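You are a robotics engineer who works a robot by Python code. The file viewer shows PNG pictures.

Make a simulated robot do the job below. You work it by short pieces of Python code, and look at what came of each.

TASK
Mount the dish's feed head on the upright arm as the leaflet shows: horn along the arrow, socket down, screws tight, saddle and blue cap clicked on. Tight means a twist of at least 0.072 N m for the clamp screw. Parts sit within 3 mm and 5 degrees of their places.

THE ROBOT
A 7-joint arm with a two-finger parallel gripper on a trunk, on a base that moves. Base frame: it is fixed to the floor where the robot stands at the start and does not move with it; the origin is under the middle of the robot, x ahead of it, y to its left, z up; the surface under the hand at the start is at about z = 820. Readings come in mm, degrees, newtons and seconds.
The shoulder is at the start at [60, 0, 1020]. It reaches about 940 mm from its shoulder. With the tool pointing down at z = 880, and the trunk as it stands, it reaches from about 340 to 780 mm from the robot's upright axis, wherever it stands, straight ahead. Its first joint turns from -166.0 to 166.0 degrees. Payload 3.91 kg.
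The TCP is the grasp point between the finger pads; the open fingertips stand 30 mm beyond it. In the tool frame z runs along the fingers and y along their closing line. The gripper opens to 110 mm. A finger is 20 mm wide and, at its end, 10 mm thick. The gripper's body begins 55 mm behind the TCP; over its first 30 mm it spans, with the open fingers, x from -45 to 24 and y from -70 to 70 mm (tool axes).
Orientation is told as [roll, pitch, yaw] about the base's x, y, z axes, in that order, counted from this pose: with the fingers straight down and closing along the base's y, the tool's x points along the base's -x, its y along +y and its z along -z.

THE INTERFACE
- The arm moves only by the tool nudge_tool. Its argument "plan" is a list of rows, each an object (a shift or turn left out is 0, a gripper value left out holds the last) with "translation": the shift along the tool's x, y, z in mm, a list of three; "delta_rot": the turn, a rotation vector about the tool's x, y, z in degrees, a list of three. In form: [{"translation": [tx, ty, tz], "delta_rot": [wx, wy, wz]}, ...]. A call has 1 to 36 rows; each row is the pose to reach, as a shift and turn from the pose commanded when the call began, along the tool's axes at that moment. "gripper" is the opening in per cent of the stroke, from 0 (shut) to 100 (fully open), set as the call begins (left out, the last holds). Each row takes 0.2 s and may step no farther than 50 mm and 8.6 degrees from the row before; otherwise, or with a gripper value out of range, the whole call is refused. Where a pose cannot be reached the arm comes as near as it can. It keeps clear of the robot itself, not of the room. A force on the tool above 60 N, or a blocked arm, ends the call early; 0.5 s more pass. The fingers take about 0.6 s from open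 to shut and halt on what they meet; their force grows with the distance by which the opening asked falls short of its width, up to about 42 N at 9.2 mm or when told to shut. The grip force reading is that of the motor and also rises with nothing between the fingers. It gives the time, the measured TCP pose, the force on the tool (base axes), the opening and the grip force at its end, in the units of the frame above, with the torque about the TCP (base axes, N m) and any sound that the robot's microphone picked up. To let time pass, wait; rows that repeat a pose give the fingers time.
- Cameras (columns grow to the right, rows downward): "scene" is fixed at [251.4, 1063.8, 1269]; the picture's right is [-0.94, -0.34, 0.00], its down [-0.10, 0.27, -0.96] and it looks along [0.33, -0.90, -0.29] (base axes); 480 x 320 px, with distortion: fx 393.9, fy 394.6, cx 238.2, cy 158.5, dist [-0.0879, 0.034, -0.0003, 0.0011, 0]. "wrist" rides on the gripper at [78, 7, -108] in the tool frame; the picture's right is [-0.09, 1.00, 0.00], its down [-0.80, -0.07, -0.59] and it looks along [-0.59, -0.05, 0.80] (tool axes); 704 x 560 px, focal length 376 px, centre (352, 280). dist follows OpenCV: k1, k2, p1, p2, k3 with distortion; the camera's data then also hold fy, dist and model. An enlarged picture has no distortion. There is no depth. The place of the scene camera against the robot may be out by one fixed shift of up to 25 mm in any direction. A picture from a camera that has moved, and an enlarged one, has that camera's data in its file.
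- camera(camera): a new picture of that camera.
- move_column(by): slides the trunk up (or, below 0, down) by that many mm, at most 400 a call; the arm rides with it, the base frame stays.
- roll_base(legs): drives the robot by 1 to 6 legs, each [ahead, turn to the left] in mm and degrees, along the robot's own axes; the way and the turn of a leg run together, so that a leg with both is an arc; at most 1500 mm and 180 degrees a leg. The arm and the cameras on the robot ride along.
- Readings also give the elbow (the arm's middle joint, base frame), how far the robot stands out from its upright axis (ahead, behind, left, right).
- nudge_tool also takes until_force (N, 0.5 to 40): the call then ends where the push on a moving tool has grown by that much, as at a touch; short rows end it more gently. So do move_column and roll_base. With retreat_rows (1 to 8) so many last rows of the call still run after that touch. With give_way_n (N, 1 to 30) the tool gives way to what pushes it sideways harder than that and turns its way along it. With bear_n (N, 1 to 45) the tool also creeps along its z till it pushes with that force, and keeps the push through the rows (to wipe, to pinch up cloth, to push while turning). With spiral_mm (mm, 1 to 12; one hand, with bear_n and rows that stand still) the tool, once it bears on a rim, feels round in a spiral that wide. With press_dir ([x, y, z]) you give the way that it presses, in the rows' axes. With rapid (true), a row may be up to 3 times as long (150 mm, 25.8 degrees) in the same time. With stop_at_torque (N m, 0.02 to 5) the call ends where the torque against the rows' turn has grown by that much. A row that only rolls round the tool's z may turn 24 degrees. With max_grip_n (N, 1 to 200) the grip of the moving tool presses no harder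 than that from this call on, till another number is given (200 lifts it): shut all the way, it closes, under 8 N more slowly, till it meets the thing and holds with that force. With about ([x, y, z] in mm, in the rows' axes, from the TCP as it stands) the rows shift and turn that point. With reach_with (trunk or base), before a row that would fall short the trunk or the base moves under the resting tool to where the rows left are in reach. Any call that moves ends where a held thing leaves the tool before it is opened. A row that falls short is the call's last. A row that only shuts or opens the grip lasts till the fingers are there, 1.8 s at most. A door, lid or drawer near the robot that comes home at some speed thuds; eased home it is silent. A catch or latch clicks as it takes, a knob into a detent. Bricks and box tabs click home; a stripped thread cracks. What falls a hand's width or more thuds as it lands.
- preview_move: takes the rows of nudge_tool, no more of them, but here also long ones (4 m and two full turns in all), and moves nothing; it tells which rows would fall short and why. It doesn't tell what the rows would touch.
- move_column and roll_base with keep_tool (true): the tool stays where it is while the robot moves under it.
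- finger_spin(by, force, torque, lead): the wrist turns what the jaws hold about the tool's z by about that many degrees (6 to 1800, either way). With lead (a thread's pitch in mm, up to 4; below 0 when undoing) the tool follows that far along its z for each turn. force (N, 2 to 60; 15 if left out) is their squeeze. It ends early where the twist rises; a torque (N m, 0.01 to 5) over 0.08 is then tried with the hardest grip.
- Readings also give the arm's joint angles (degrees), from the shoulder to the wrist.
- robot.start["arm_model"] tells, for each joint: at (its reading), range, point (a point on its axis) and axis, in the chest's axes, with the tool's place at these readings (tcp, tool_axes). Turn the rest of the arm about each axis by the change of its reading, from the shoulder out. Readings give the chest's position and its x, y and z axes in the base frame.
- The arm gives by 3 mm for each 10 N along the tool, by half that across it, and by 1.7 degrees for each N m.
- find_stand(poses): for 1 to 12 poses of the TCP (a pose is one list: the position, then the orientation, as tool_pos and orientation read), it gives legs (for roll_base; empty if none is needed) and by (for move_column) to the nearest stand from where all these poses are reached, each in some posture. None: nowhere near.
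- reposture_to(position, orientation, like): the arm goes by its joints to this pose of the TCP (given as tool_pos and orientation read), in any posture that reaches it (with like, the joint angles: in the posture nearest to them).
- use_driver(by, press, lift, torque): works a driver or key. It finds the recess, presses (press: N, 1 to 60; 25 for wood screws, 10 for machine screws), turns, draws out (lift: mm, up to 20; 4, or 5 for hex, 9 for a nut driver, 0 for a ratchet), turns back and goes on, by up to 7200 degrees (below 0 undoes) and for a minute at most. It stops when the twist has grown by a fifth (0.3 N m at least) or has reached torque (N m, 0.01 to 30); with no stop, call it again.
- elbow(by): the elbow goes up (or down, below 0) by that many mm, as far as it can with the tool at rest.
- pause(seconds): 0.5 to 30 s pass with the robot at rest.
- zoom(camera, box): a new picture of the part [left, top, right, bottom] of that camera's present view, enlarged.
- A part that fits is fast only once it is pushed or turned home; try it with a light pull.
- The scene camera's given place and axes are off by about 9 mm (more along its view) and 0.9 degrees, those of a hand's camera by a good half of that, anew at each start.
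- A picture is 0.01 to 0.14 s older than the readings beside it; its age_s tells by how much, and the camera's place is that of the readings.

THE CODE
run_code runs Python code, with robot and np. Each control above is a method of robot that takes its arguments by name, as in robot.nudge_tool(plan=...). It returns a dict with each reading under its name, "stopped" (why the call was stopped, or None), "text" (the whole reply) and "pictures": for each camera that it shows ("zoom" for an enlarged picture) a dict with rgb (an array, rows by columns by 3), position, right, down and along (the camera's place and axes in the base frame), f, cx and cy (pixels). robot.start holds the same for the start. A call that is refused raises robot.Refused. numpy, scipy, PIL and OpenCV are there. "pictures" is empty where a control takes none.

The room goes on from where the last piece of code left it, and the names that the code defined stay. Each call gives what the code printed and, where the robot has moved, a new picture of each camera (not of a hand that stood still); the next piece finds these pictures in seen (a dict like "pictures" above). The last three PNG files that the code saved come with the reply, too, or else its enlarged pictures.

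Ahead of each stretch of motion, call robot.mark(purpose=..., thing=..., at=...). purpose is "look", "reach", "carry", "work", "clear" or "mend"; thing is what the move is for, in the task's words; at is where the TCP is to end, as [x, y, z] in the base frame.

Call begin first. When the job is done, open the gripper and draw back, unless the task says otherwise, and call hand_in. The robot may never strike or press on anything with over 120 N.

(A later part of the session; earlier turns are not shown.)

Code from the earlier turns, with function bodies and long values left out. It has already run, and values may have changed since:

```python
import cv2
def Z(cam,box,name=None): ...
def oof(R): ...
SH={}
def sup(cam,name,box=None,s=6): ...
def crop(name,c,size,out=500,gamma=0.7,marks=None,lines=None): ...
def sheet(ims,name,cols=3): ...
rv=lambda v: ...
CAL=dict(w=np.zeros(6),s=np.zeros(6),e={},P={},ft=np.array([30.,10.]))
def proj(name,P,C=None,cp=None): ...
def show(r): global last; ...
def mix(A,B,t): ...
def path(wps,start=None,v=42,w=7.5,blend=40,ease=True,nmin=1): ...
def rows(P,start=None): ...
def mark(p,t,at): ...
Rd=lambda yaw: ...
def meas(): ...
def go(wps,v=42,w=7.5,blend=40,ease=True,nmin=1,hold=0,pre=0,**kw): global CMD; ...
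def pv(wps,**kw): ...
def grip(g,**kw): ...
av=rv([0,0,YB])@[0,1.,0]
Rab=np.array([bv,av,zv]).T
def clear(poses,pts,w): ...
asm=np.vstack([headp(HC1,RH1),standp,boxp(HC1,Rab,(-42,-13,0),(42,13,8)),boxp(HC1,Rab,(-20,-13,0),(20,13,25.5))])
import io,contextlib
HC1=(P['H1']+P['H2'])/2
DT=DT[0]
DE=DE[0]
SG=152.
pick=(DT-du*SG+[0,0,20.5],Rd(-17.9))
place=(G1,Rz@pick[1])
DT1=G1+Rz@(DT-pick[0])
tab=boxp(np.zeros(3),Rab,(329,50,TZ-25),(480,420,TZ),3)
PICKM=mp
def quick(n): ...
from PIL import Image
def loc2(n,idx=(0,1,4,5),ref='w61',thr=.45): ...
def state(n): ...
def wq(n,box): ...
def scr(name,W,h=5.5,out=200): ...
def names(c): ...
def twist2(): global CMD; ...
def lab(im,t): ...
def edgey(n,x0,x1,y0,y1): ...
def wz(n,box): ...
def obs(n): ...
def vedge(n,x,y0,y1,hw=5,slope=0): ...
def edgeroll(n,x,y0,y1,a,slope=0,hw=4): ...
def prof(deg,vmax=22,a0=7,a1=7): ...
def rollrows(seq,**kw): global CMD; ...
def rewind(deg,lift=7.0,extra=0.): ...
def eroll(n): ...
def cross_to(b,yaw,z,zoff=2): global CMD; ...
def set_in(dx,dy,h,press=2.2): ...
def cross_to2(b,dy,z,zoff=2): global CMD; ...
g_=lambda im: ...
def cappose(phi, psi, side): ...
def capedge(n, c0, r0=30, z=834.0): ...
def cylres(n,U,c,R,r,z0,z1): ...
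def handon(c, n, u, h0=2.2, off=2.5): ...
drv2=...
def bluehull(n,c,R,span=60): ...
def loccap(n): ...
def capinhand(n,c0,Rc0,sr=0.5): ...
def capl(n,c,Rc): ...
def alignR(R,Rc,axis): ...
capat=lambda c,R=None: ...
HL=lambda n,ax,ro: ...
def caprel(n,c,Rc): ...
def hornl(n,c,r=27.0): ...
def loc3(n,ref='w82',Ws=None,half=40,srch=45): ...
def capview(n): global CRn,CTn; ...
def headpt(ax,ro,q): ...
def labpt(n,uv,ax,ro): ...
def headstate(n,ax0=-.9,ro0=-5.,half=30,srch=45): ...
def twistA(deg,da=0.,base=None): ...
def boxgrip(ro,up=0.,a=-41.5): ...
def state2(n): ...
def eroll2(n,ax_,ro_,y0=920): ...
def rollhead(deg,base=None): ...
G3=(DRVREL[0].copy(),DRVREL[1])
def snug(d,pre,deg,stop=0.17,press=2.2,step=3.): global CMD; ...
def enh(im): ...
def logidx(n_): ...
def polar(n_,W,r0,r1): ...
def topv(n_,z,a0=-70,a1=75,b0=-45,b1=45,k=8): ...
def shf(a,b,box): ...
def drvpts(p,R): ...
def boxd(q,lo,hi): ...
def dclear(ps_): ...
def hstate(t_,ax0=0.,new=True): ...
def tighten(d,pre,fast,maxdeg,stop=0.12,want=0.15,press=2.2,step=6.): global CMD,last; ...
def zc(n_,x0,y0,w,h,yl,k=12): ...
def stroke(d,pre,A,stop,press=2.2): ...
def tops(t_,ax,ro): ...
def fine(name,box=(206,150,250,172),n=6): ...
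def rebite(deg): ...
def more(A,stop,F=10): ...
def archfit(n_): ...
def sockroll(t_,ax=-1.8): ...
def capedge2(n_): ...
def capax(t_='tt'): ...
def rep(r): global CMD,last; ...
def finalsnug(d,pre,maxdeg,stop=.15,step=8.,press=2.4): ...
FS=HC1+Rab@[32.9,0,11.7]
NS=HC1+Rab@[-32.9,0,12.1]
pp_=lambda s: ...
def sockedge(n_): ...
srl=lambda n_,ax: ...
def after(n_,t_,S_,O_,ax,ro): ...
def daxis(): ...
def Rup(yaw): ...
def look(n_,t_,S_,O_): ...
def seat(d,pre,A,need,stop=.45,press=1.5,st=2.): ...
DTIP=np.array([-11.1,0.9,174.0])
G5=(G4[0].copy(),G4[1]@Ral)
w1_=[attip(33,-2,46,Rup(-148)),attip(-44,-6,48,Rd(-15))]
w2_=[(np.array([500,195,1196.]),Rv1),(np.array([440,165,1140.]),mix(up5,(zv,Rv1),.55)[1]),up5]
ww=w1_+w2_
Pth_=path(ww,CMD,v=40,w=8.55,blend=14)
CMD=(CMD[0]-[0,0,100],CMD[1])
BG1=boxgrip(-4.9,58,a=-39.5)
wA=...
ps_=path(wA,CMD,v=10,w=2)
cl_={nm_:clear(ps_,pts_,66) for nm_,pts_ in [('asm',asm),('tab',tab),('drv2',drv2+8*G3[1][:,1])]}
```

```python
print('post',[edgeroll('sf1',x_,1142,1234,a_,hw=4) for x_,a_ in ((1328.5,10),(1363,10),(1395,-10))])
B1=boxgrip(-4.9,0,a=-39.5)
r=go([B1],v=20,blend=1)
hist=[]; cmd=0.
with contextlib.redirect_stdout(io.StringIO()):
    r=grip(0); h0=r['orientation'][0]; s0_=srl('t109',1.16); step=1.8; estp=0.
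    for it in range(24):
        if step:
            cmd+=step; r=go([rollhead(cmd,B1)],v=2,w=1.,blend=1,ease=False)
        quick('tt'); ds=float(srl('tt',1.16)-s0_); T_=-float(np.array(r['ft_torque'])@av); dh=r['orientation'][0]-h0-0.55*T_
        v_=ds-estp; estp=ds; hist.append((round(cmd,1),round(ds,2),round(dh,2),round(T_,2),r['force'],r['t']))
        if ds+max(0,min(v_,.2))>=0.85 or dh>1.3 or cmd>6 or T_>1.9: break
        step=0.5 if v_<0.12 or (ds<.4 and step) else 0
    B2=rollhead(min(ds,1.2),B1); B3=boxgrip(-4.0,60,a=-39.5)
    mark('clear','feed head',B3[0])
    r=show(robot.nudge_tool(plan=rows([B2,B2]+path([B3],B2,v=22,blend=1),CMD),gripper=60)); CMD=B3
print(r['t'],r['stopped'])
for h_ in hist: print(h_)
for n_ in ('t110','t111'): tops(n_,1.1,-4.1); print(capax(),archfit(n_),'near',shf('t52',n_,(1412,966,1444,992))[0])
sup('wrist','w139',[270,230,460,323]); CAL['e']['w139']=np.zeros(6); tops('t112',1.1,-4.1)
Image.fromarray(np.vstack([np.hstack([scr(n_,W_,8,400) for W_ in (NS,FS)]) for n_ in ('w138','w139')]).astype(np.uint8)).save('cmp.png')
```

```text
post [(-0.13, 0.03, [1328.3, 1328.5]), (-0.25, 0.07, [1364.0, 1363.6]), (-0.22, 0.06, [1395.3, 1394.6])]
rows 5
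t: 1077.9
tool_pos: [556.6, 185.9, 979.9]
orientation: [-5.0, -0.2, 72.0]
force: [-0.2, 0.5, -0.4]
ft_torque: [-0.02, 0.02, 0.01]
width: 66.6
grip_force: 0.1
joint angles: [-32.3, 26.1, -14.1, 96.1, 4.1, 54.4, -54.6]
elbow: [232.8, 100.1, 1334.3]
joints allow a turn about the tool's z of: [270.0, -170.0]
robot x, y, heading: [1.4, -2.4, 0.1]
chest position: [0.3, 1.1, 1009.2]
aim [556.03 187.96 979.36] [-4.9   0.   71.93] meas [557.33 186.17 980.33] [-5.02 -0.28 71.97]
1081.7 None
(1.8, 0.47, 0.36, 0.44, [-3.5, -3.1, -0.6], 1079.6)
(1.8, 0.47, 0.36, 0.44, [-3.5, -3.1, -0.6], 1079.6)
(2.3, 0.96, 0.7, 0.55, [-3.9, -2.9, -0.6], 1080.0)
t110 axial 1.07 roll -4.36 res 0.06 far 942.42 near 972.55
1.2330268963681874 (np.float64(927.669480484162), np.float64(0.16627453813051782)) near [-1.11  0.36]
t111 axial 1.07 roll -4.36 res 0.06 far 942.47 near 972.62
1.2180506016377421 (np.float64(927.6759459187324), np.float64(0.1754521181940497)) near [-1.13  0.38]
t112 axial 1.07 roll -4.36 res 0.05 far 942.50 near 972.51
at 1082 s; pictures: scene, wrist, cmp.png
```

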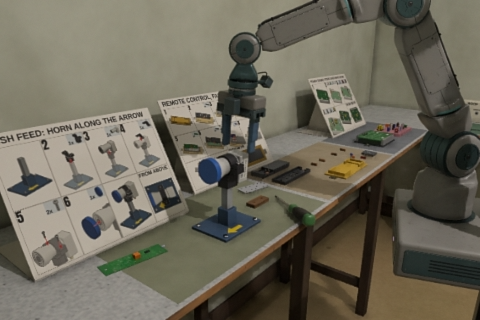

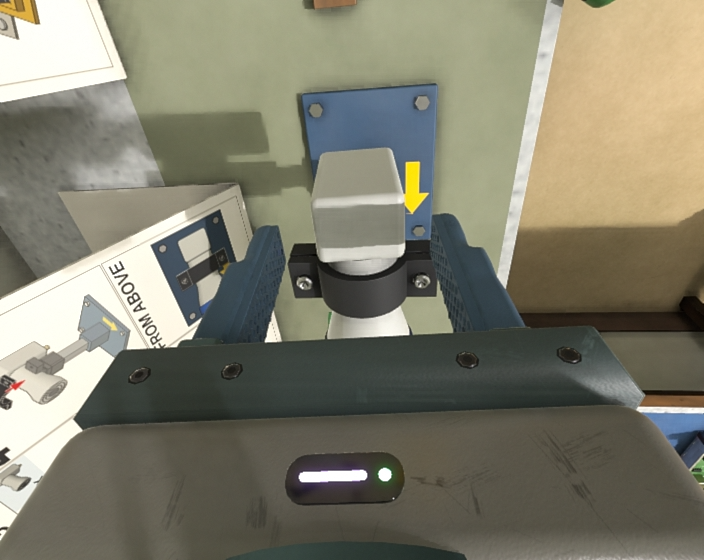

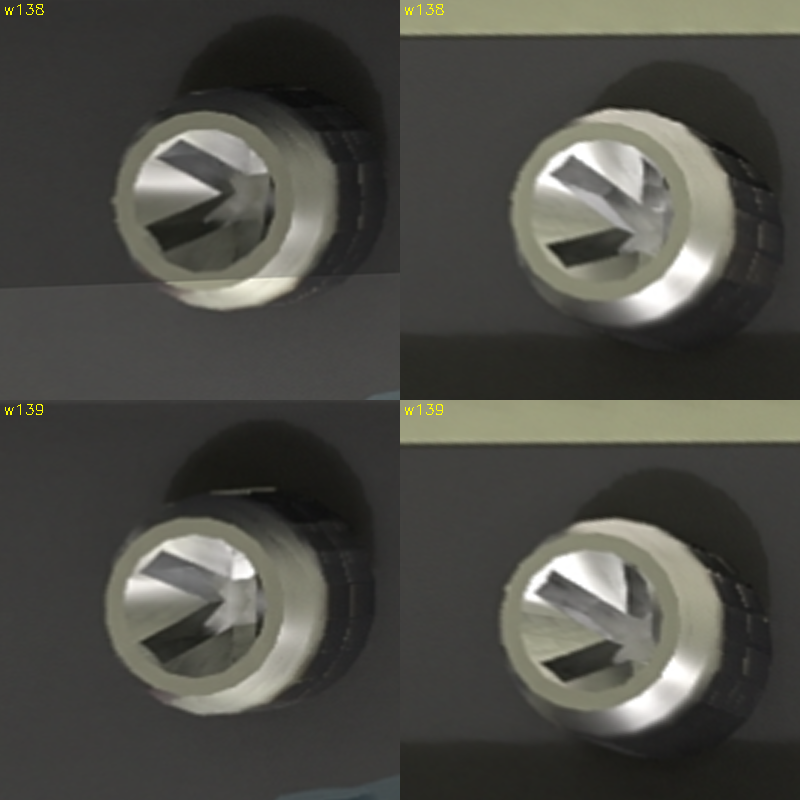

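```python
def fineS(name,n=8):
    acc=None; b=SH['s0']
    for i in range(n):
        w=81+i; bx=[186-i//2,148-i%3,186-i//2+w,148-i%3+int(round(w*2/3))+4]
        p=Z('scene',bx); k=b['f']/p['f']
        M=np.array([[k,0,b['cx']-k*p['cx']+0.5*k-0.5],[0,k,b['cy']-k*p['cy']+0.5*k-0.5]])
        im=cv2.warpAffine(np.asarray(p['rgb']).astype(np.float32),M,(1700,1300),flags=cv2.INTER_CUBIC); acc=im if acc is None else acc+im
    d=dict(b); d['rgb']=np.clip(acc/n,0,255).astype(np.uint8); SH[name]=d
fineS('f1')
for n_ in ('sf1','f1'):
    print(n_,'post',[edgeroll(n_,x_,1140,1204,a_,hw=4)[:2] for x_,a_ in ((1328.5,10),(1363.8,10),(1395,-10))])
    print('  sleeve',[edgeroll(n_,x_,y0_,y1_,a_,hw=3)[:2] for x_,y0_,y1_,a_ in ((1306,1098,1114,16),(1366,1080,1130,16),(1417,1052,1086,-16))])
    print('  head',eroll2(n_,1.1,-4.6,y0=930),eroll2(n_,1.1,-4.6,y0=1030),eroll2(n_,1.1,-4.6,y0=1000))
tops('t113',1.1,-4.3)
sup('scene','sd2',[265,185,330,235])
sheet([crop(n_,(1755,1265),300,600,.6) for n_ in ('sd1','sd2')]+[crop('w137',(2150,1300),1400,600,.6)],'b.png',3)
print('place',place[0],oof(place[1]),'pick',pick[0],oof(pick[1]),'PICKM',PICKM[0],oof(PICKM[1]),'DT',DT,'DE',DE,'DT1',DT1,SG)
```

```text
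sf1 post [(-0.2, 0.03), (-0.44, 0.08), (-0.25, 0.07)]
  sleeve [(-1.38, 0.09), (0.37, 0.02), (0.16, 0.06)]
  head (-4.48, 0.12, [1490.4, 1479.0]) (-4.54, 0.04, [1482.0, 1479.0]) (-4.54, 0.07, [1484.6, 1479.0])
f1 post [(-0.05, 0.01), (0.04, 0.02), (-0.08, 0.02)]
  sleeve [(-1.12, 0.05), (0.14, 0.02), (0.53, 0.04)]
  head (-4.37, 0.03, [1490.7, 1479.5]) (-4.35, 0.05, [1482.5, 1479.6]) (-4.21, 0.05, [1484.9, 1479.6])
t113 axial 1.07 roll -4.36 res 0.05 far 942.47 near 972.51
place [411.47 128.72 854.19] [  0.    0.  130.1] pick [ 582.26 -424.25  854.19] [  0.    0.  -17.9] PICKM [ 580.68 -426.68  855.85] [ -0.29   0.08 -17.75] DT [ 437.83 -377.6   825.47] DE [ 534.37 -408.69  831.33] DT1 [509.23  12.62 825.47] 152.0
at 1082 s; pictures: b.png
```

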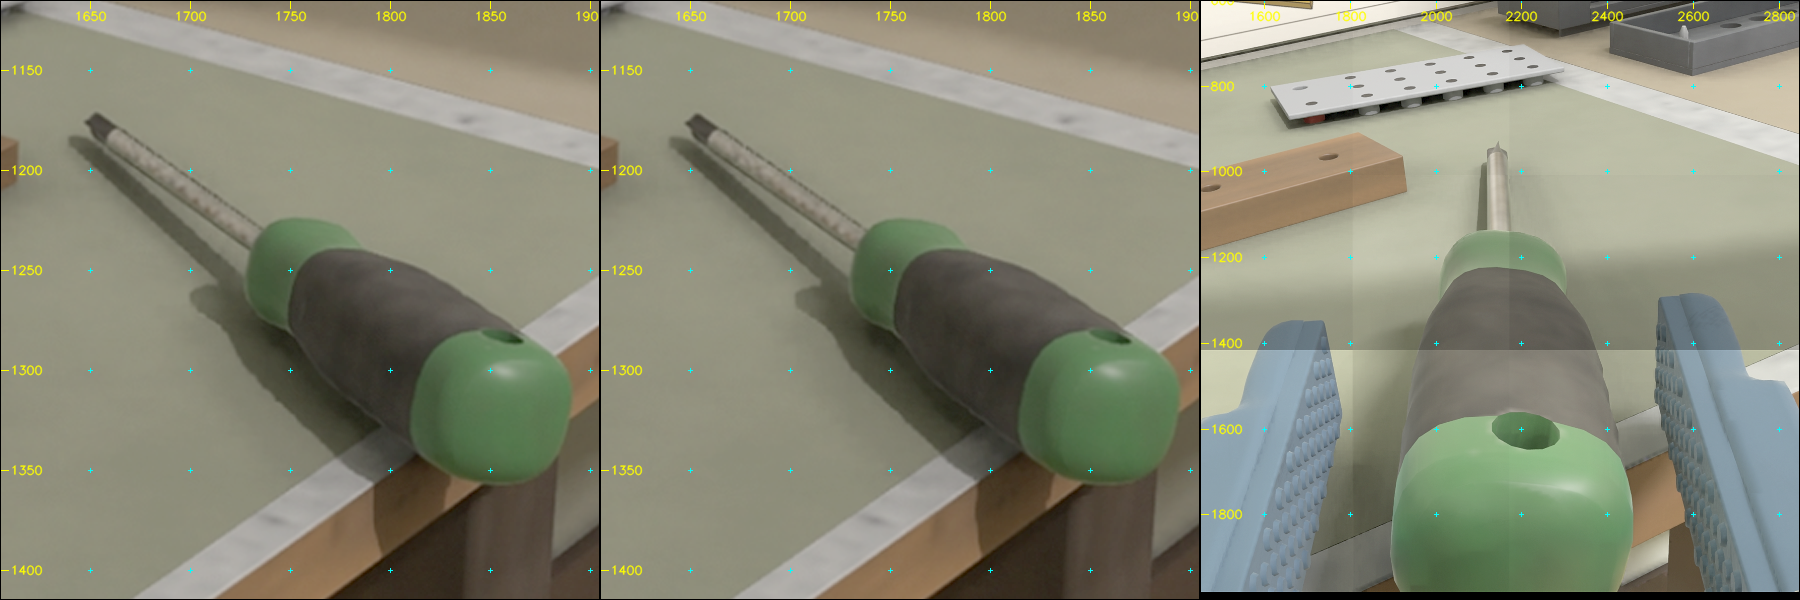

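```python
d=sup('scene','f0'); CAL['e']['f0']=np.zeros(6)
from PIL import Image
Image.fromarray(d['rgb']).resize((1440,960)).save('f0.png')
print(proj('f0',[[405,122,835],[582,-424,835]]))
r=robot.camera(camera='wrist'); Image.fromarray(np.asarray(r['pictures']['wrist']['rgb']).astype(np.uint8)).save('w0.png')
print(r['text'])
```

```text
[[1805.04 1281.68]
 [1706.21  910.85]]
taken
at 1082 s; pictures: f0.png, w0.png
```

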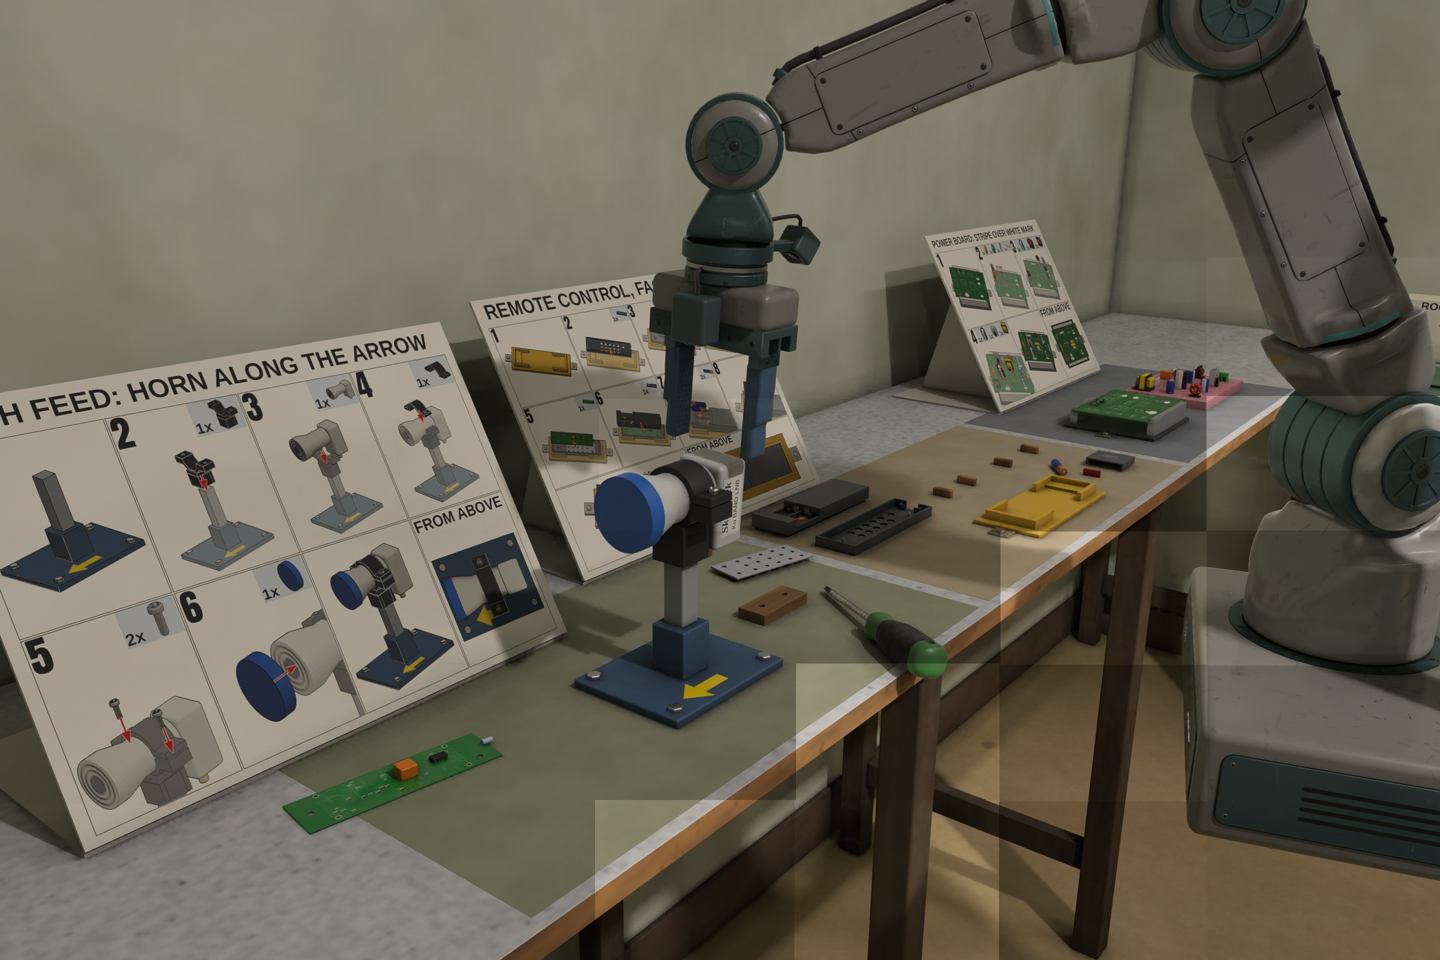

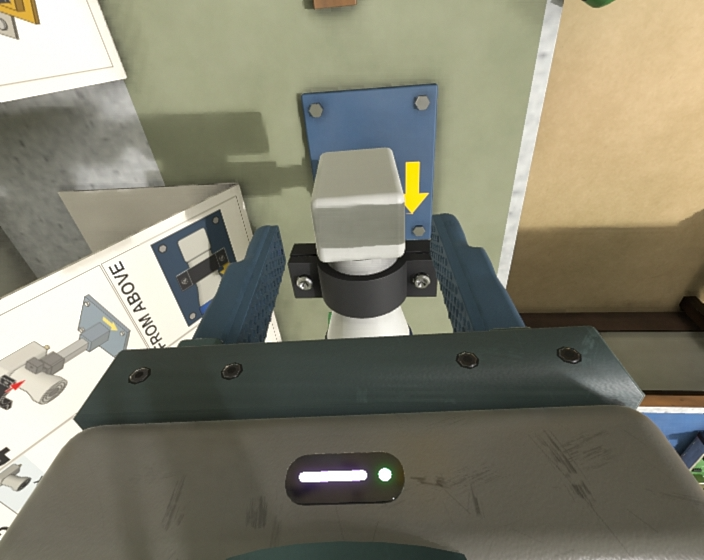

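```python
gp=np.array([405.5,123,855.]); Rg=Rd(130.5)
hov=(gp+[0,0,50],Rg)
wps=[([535,178,1062],mix(CMD,hov,0.15)[1]),([430,130,1020],mix(CMD,hov,0.8)[1]),(gp+[0,0,110],Rg),hov]
Pth=path(wps,CMD)
for p in Pth: print(p[0].round(1),oof(p[1]),clear([p],asm,60).round(1))
pv(wps)
c=proj('f0',[405,122,835])
ax_=np.array([0.65,-0.76,0]); ax_/=np.linalg.norm(ax_)
L=[proj('f0',np.array([390,142,835])+ax_*t+[0,0,-0.06*t]) for t in np.linspace(-30,177,6)]
sheet([crop('f0',c-[30,30],400,900,lines=[L],marks=[c])],'a.png',1)
```

```text
[ 546.3  185.4 1047. ] [-3.81  0.1  74.91] [ 96.4 131.4 140.8 201.4  17.7  44.7  19.7  43.7]
[ 533.2  177.8 1055.6] [-3.42  0.27 80.89] [105.9 141.1 152.  210.9  26.2  53.1  33.5  56.1]
[ 513.8  168.4 1052.9] [-2.91  0.42 88.35] [104.4 140.1 152.5 209.2  23.1  50.1  48.4  65.4]
[ 493.4  159.  1045.3] [-2.38  0.5  95.82] [ 98.  134.3 148.9 202.5  16.   42.8  68.1  78.8]
[ 472.8  149.5 1037.1] [ -1.85   0.52 103.28] [ 91.2 128.6 146.9 195.7  22.5  37.9  91.   97.1]
[ 452.3  140.3 1028.1] [ -1.32   0.47 110.75] [ 85.1 125.3 146.6 189.8  44.9  46.6 114.8 117.7]
[ 432.8  131.9 1014. ] [ -0.8    0.34 118.21] [ 78.4 121.2 144.1 179.2  66.5  61.7 136.5 137.2]
[415.6 125.9 987.4] [ -0.31   0.16 125.68] [ 67.4 109.4 134.7 157.8  83.9  78.1 153.3 153.5]
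[406.  123.1 946.9] [ -0.01   0.01 130.26] [ 61.3  91.8 120.6 123.8  93.9  88.2 162.  162. ]
[405.5 123.  919. ] [  0.    0.  130.5] [ 61.7  85.2 114.5 101.2  95.4  88.8 163.  162.5]
[405.5 123.  905. ] [  0.    0.  130.5] [ 61.7  84.9 113.8  90.9  98.3  88.8 164.7 162.5]
11 every row is in reach
at 1082 s; pictures: scene, wrist, a.png
```

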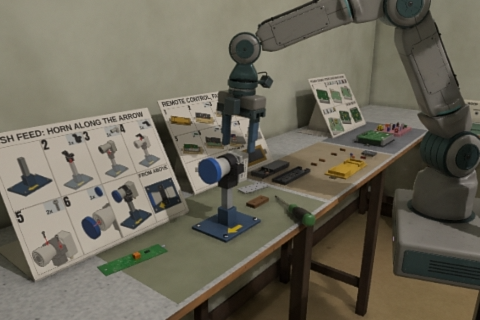

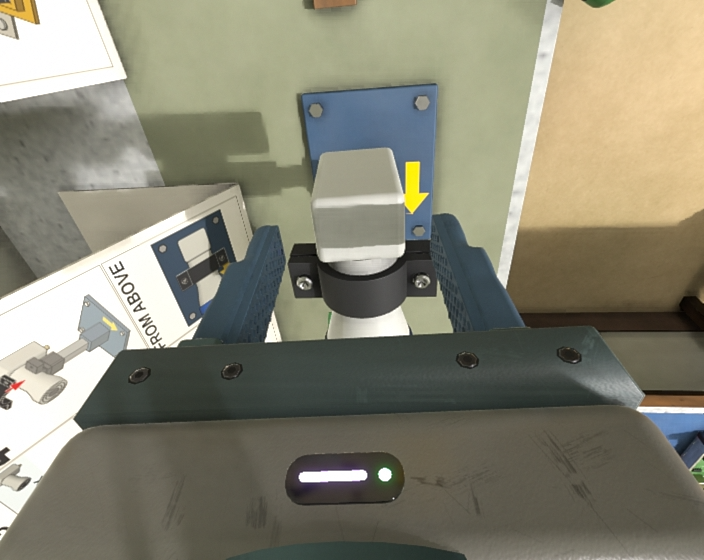

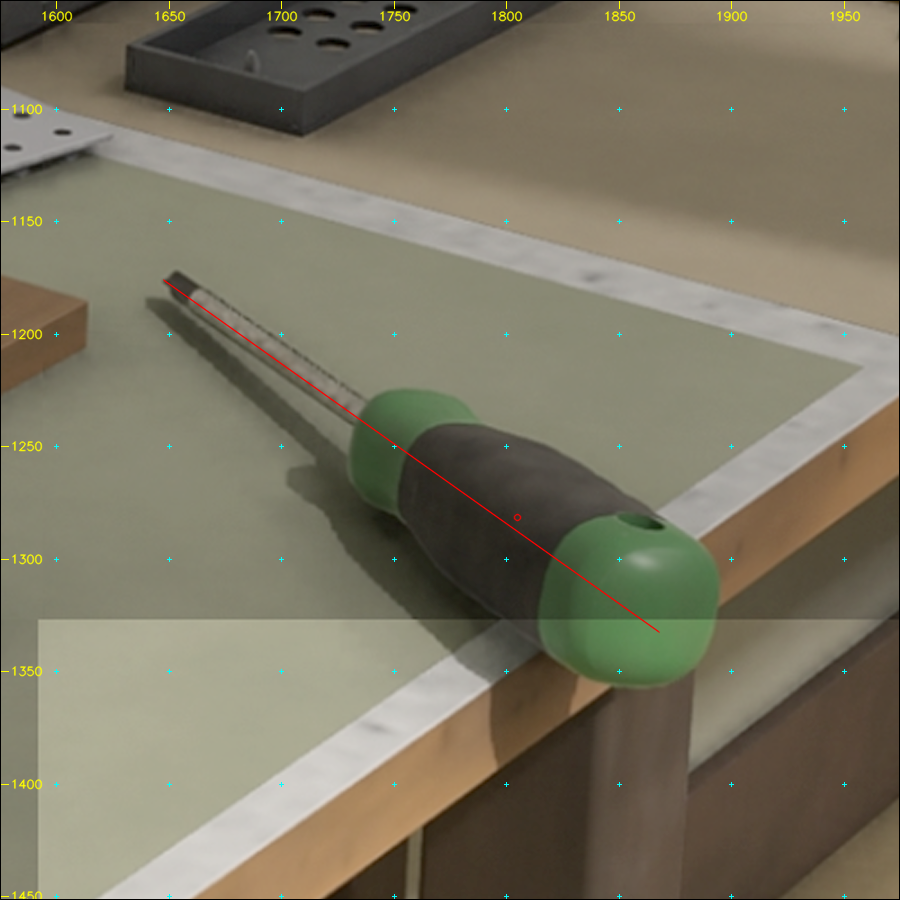

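```python
wps=[([538,178,1068],mix(CMD,hov,0.12)[1]),([430,130,1035],mix(CMD,hov,0.8)[1]),(gp+[0,0,110],Rg),hov]
Pth=path(wps,CMD)
print(clear(Pth,asm,66).round(1))
mark('reach','screwdriver',gp)
r=go(wps,gripper=50)
d=sup('wrist','f1',s=3); CAL['e']['f1']=np.zeros(6)
L=[proj('f1',np.array([390,142,835])+ax_*t+[0,0,-0.06*t]) for t in np.linspace(-30,177,6)]
c=proj('f1',[405.5,123,834])
sheet([crop('f1',[1056,700],1400,1000,lines=[L],marks=[c])],'a.png',1)
```

```text
[ 61.5  84.9 113.8  90.9  21.9  48.   23.8  47.7]
rows 12
t: 1084.5
tool_pos: [405.4, 123.0, 905.8]
orientation: [-0.2, -0.3, 130.7]
force: [-0.1, -1.4, 0.2]
ft_torque: [0.01, -0.02, 0.02]
width: 54.6
grip_force: 0.0
joint angles: [-23.9, 13.9, -5.0, 129.5, 2.6, 36.5, -113.9]
elbow: [177.8, 47.2, 1367.5]
joints allow a turn about the tool's z of: [350.0, -120.0]
robot x, y, heading: [1.4, -2.4, 0.1]
chest position: [0.2, 1.1, 1009.2]
aim [405.5 123.  905. ] [  0.    0.  130.5] meas [405.89 122.6  906.22] [ -0.22  -0.34 130.66]
at 1085 s; pictures: scene, wrist, a.png
```

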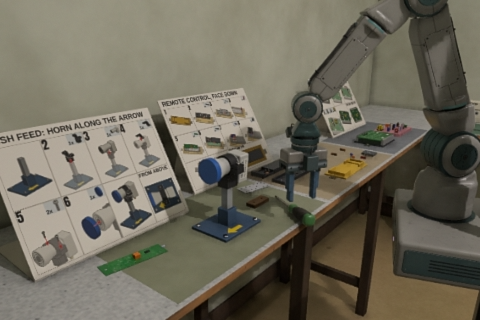

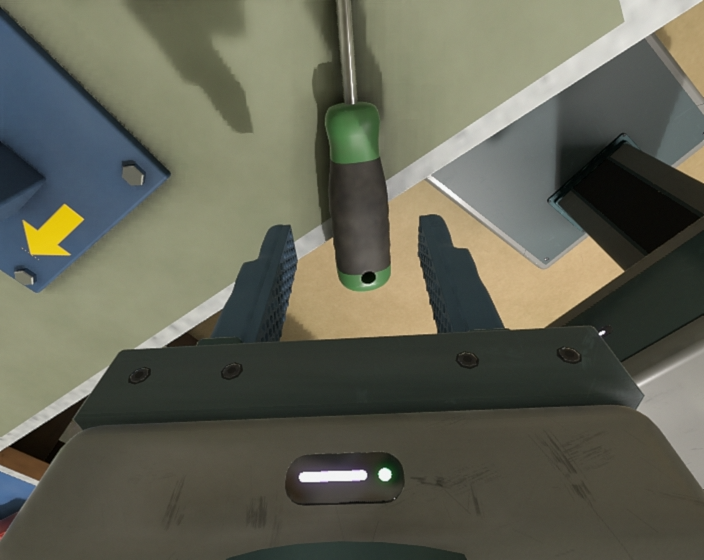

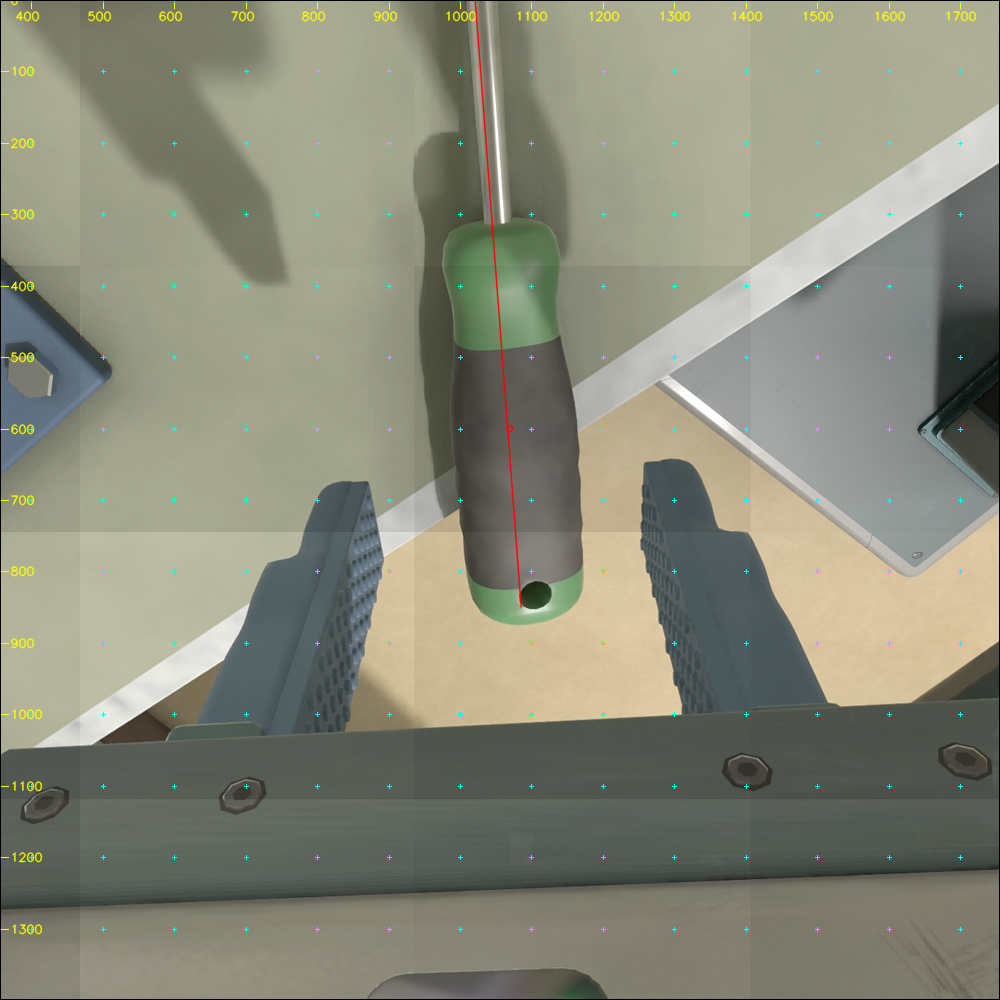

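```python
gp2=gp+Rg[:,1]*1.4+[0,0,-0.8]
mark('reach','screwdriver',gp2)
r=go([(gp2,Rg)],v=25)
r=grip(0)
print(meas())
# original place, from the start picture and now
st=robot.start['pictures']['scene']
print([k for k in SH if SH[k]['cam']=='scene'][:6])
```

```text
rows 4
t: 1085.8
tool_pos: [404.6, 120.5, 854.8]
orientation: [-0.3, -0.3, 130.7]
force: [-0.3, -0.7, 0.0]
ft_torque: [-0.01, -0.02, 0.0]
width: 54.6
grip_force: 0.1
joint angles: [-24.4, 20.6, -5.9, 131.7, 5.2, 27.8, -116.5]
elbow: [215.0, 65.4, 1353.2]
joints allow a turn about the tool's z of: [350.0, -120.0]
robot x, y, heading: [1.4, -2.4, 0.1]
chest position: [0.1, 1.1, 1008.9]
aim [404.44 122.09 854.2 ] [  0.    0.  130.5] meas [405.22 120.14 855.06] [ -0.35  -0.26 130.62]
t: 1086.3
tool_pos: [404.6, 120.9, 855.1]
orientation: [-0.3, -0.3, 130.6]
force: [-0.4, 0.0, 0.7]
mean force: [-0.28, 0.19, -0.06]
ft_torque: [0.0, 0.03, -0.03]
width: 32.5
grip_force: 42.2
joint angles: [-24.4, 20.7, -5.9, 131.7, 5.2, 27.7, -116.4]
elbow: [214.9, 64.0, 1351.7]
joints allow a turn about the tool's z of: [350.0, -120.0]
robot x, y, heading: [1.4, -2.4, 0.1]
chest position: [0.2, 1.1, 1008.9]
(array([405.04, 120.5 , 854.78]), array([[ 0.65, -0.76,  0.  ],
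       [-0.76, -0.65,  0.01],
       [-0.  , -0.01, -1.  ]]))
['s0', 's0h', 's1', 's3', 's5', 's6']
at 1086 s; pictures: scene, wrist
```

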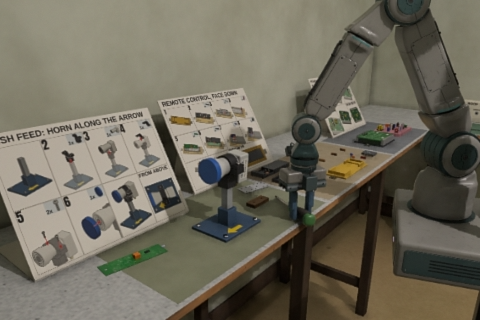

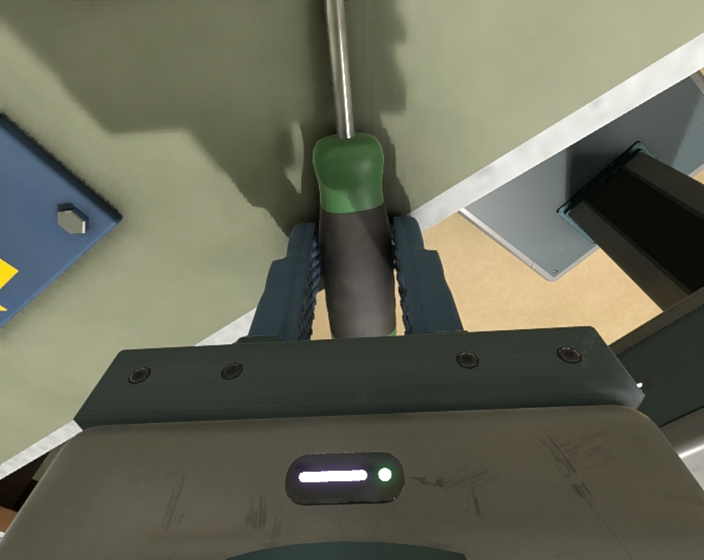

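```python
pk=(np.array([581.5,-425.5,854.6]),Rd(-17.9))
Ls=np.array([pk[0]+pk[1][:,0]*t+[0,0,-19-0.06*t] for t in np.linspace(-55,152,6)])
c=proj('s0',Ls.mean(0))
sheet([crop('s0',c,600,750,lines=[proj('s0',Ls)]),crop('f0',c,600,750,lines=[proj('f0',Ls)])],'a.png',2)
A=(gp2+[0,0,85],Rg); Bq=(pk[0]+[0,0,85],pk[1])
wps=[(gp2+[0,0,75],Rg),([470,-130,965],Rd(58)),(pk[0]+[0,0,80],pk[1]),(pk[0]+[0,0,10],pk[1])]
Pth=path(wps,CMD)
for p in Pth: print(p[0].round(0),oof(p[1]).round(0),(p[0]+p[1]@[152,0,28]).round(0))
pv(wps)
```

```text
[404. 122. 870.] [  0.   0. 130.] [503.   7. 842.]
[405. 121. 903.] [  0.   0. 130.] [503.   5. 875.]
[410. 100. 930.] [  0.   0. 124.] [496. -25. 902.]
[417.  75. 936.] [  0.   0. 117.] [486. -60. 908.]
[423.  50. 939.] [  0.   0. 110.] [475. -93. 911.]
[430.  25. 943.] [  0.   0. 103.] [ 463. -123.  915.]
[436.   0. 947.] [ 0.  0. 95.] [ 451. -151.  919.]
[443. -25. 950.] [ 0.  0. 88.] [ 438. -177.  922.]
[449. -50. 954.] [ 0.  0. 81.] [ 425. -200.  926.]
[456. -75. 957.] [ 0.  0. 74.] [ 413. -221.  929.]
[ 462. -100.  961.] [ 0.  0. 67.] [ 402. -240.  933.]
[ 470. -126.  963.] [ 0.  0. 59.] [ 392. -257.  935.]
[ 479. -153.  962.] [ 0.  0. 52.] [ 386. -273.  934.]
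[ 489. -181.  960.] [ 0.  0. 45.] [ 382. -288.  932.]
[ 500. -209.  957.] [ 0.  0. 38.] [ 380. -302.  929.]
[ 510. -237.  954.] [ 0.  0. 31.] [ 379. -314.  926.]
[ 521. -265.  951.] [ 0.  0. 23.] [ 381. -325.  923.]
[ 531. -293.  948.] [ 0.  0. 16.] [ 385. -335.  920.]
[ 542. -321.  945.] [0. 0. 9.] [ 392. -345.  917.]
[ 553. -349.  942.] [0. 0. 2.] [ 401. -354.  914.]
[ 563. -377.  940.] [ 0.  0. -5.] [ 412. -363.  912.]
[ 574. -405.  934.] [  0.   0. -13.] [ 426. -372.  906.]
[ 581. -425.  905.] [  0.   0. -18.] [ 437. -379.  877.]
[ 582. -426.  878.] [  0.   0. -18.] [ 437. -379.  850.]
[ 582. -426.  865.] [  0.   0. -18.] [ 437. -379.  837.]
25 every row is in reach
at 1086 s; pictures: scene, wrist, a.png
```

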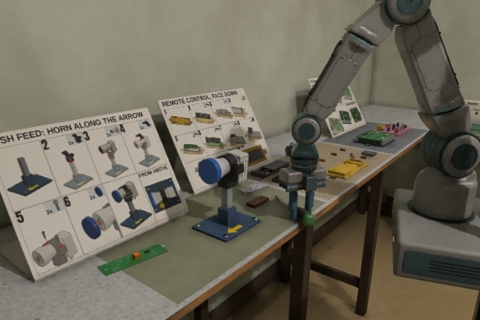

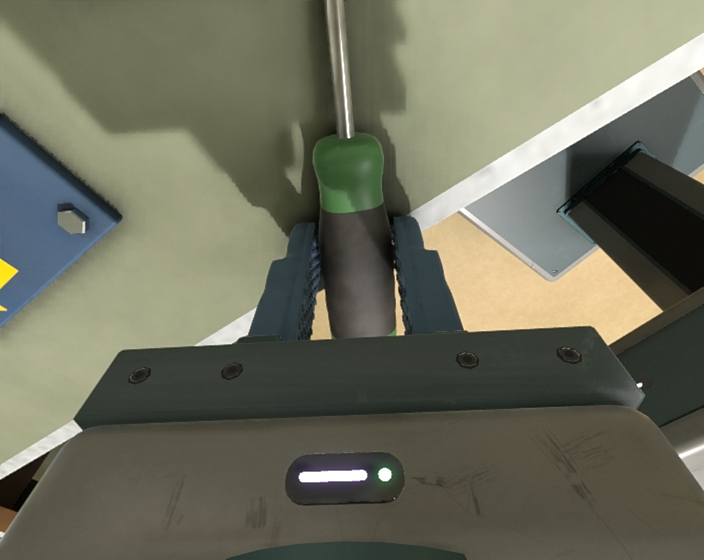

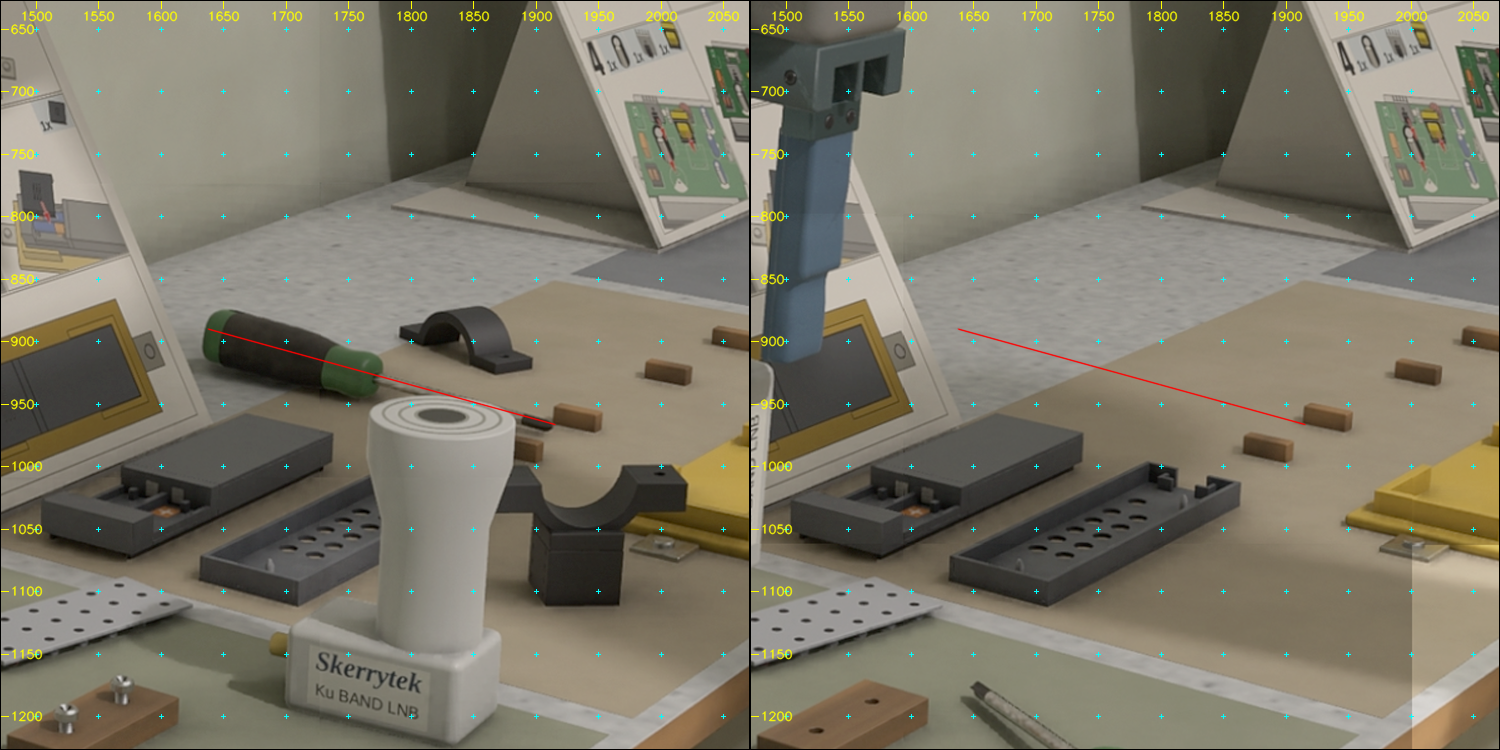

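```python
pk=(np.array([581.5,-425.5,854.6])-pk[1][:,0]*3,Rd(-17.9))
wps=[(gp2+[0,0,75],Rg),([470,-130,965],Rd(58)),(pk[0]+[0,0,85],pk[1]),(pk[0]+[0,0,18],pk[1])]
mark('carry','screwdriver',pk[0])
r=go(wps)
d=sup('scene','f2',[250,110,350,190]); CAL['e']['f2']=np.zeros(6)
sheet([crop('s0',c,450,750),crop('f2',c,450,750)],'a.png',2)
```

```text
rows 25
t: 1091.8
tool_pos: [586.3, -428.1, 870.4]
orientation: [0.0, -0.1, -17.7]
force: [-0.2, 0.3, -0.9]
ft_torque: [-0.02, 0.0, 0.0]
width: 32.5
grip_force: 42.1
joint angles: [22.5, 62.5, -38.7, 56.2, 36.0, 71.4, -38.1]
elbow: [376.6, -157.2, 1157.6]
joints allow a turn about the tool's z of: [220.0, -160.0]
robot x, y, heading: [1.4, -2.4, 0.1]
chest position: [0.2, 0.9, 1009.2]
aim [ 584.35 -426.42  872.6 ] [  0.    0.  -17.9] meas [ 585.24 -426.98  870.26] [ -0.01  -0.13 -17.81]
at 1092 s; pictures: scene, wrist, a.png
```

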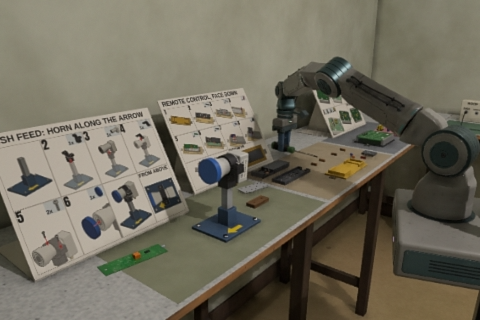

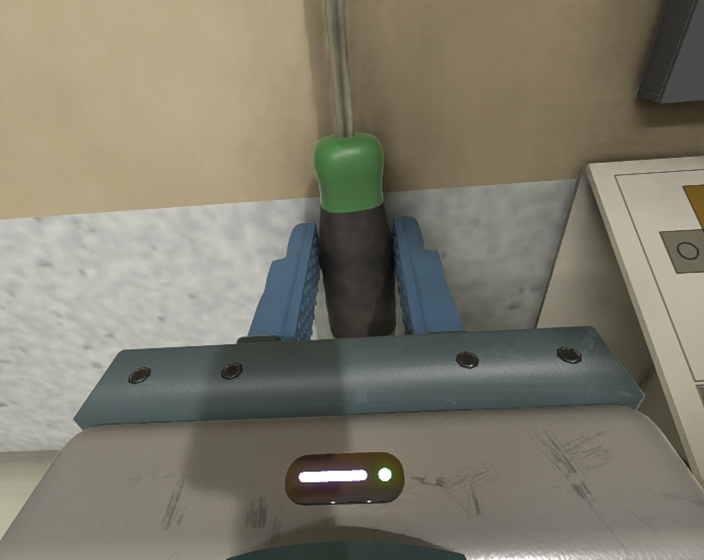

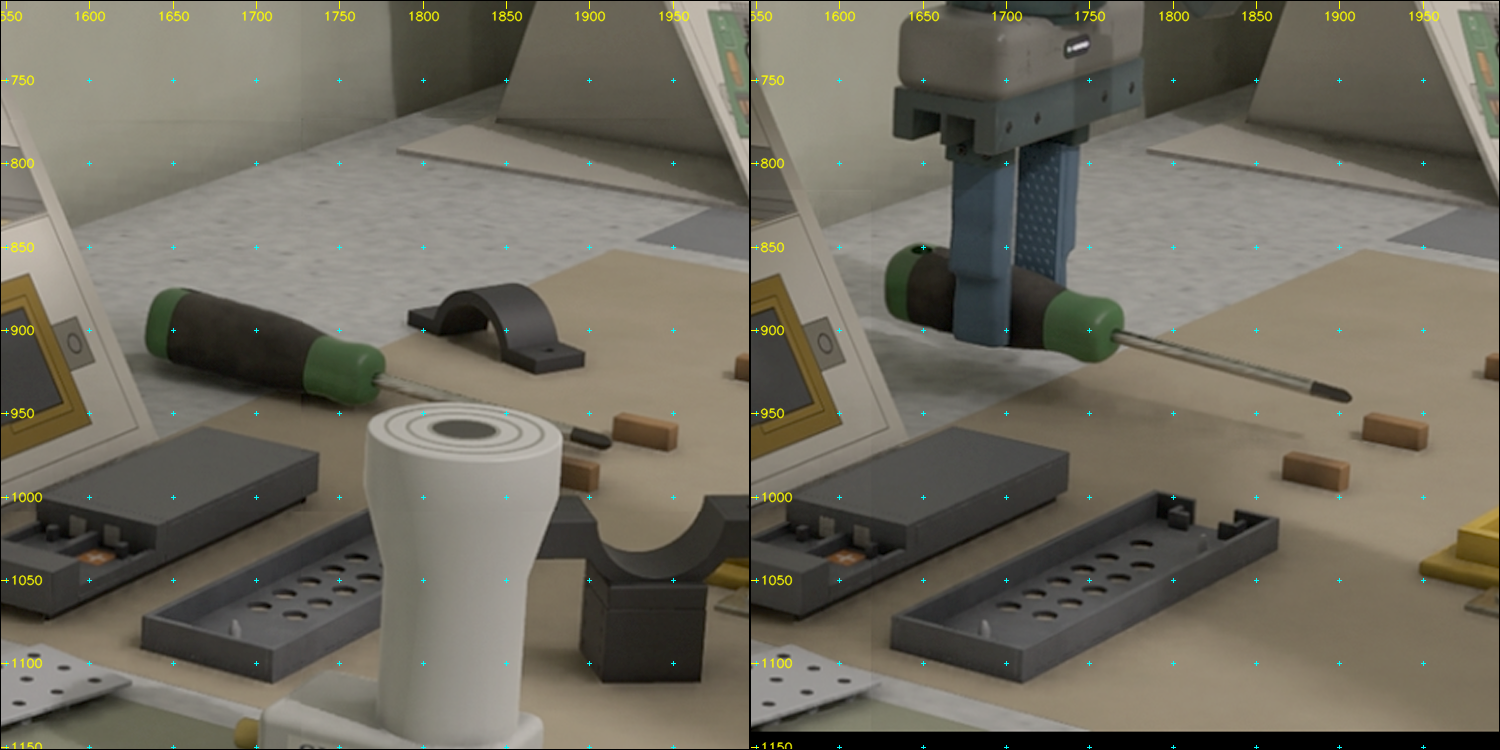

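```python
mark('carry','screwdriver',pk[0])
r=go([(CMD[0]+[0,0,-17.5],pk[1])],v=3,ease=False,until_force=2)
```

```text
rows 6
t: 1093.8
tool_pos: [584.5, -427.7, 854.2]
orientation: [0.1, -0.1, -17.7]
force: [-0.3, 0.1, -0.1]
ft_torque: [0.03, -0.03, -0.02]
width: 32.5
grip_force: 42.5
joint angles: [22.8, 63.6, -38.1, 56.6, 36.2, 69.8, -38.3]
elbow: [376.4, -159.4, 1148.2]
joints allow a turn about the tool's z of: [220.0, -160.0]
robot x, y, heading: [1.4, -2.4, 0.1]
chest position: [0.2, 1.0, 1009.2]
stopped in row 6: the force on the tool changed by as much as was asked; the commanded pose now lies on the row's line, as far along as the tool got
aim [ 584.35 -426.42  855.1 ] [  0.    0.  -17.9] meas [ 585.13 -426.87  854.62] [  0.01  -0.14 -17.81]
at 1094 s; pictures: scene, wrist
```

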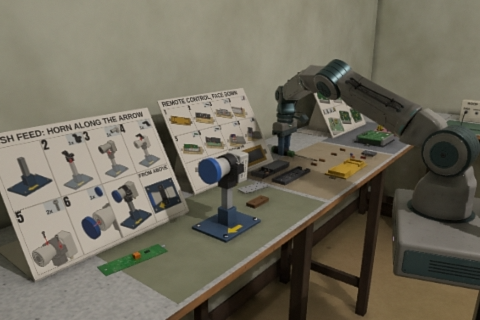

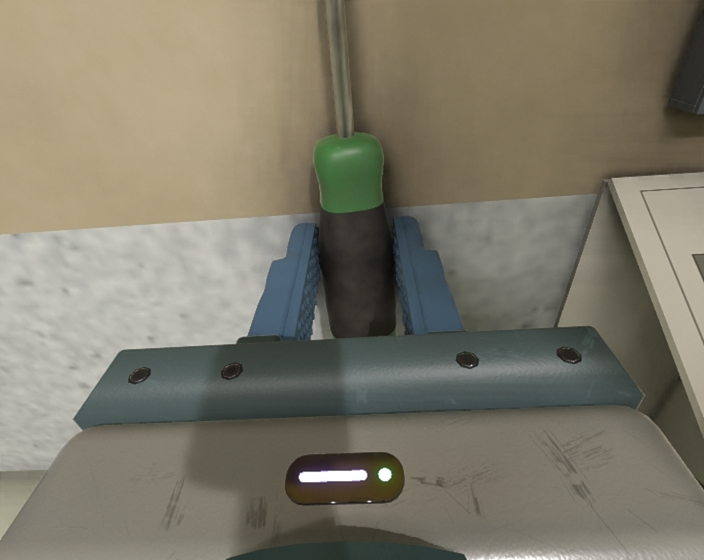

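```python
endp=CMD[0]+[-50,30,150]
mark('clear','screwdriver',endp)
r=go([(CMD[0]+[0,0,80],pk[1]),(endp,pk[1])],pre=3,gripper=55)
o=tops('tN',1.1,-4.3)
try: print(archfit('tN'))
except Exception as e: print(e)
d=sup('scene','f3'); CAL['e']['f3']=np.zeros(6)
Image.fromarray(d['rgb']).resize((1440,960)).save('f3.png')
Image.fromarray(SH['s0']['rgb']).resize((1440,960)).save('s0.png')
sheet([crop('f3',[1345,1020],380,750),crop('f3',c,450,750)],'a.png',2)
```

```text
rows 9
t: 1096.3
tool_pos: [535.0, -398.5, 1004.8]
orientation: [0.4, 0.1, -17.9]
force: [0.6, 0.6, 0.3]
ft_torque: [0.0, 0.02, 0.02]
width: 60.4
grip_force: 0.1
joint angles: [17.9, 46.5, -42.9, 66.3, 30.6, 78.3, -39.8]
elbow: [331.4, -113.9, 1248.4]
joints allow a turn about the tool's z of: [230.0, -150.0]
robot x, y, heading: [1.4, -2.4, 0.1]
chest position: [0.4, 0.9, 1009.2]
aim [ 535.13 -396.87 1004.62] [  0.    0.  -17.9] meas [ 535.55 -398.75 1004.42] [  0.39   0.13 -17.88]
tN axial 1.12 roll -4.31 res 0.05 far 942.38 near 972.81
(np.float64(927.5680893523629), np.float64(0.1265508459922618))
at 1096 s; pictures: scene, wrist, f3.png, s0.png, a.png
```

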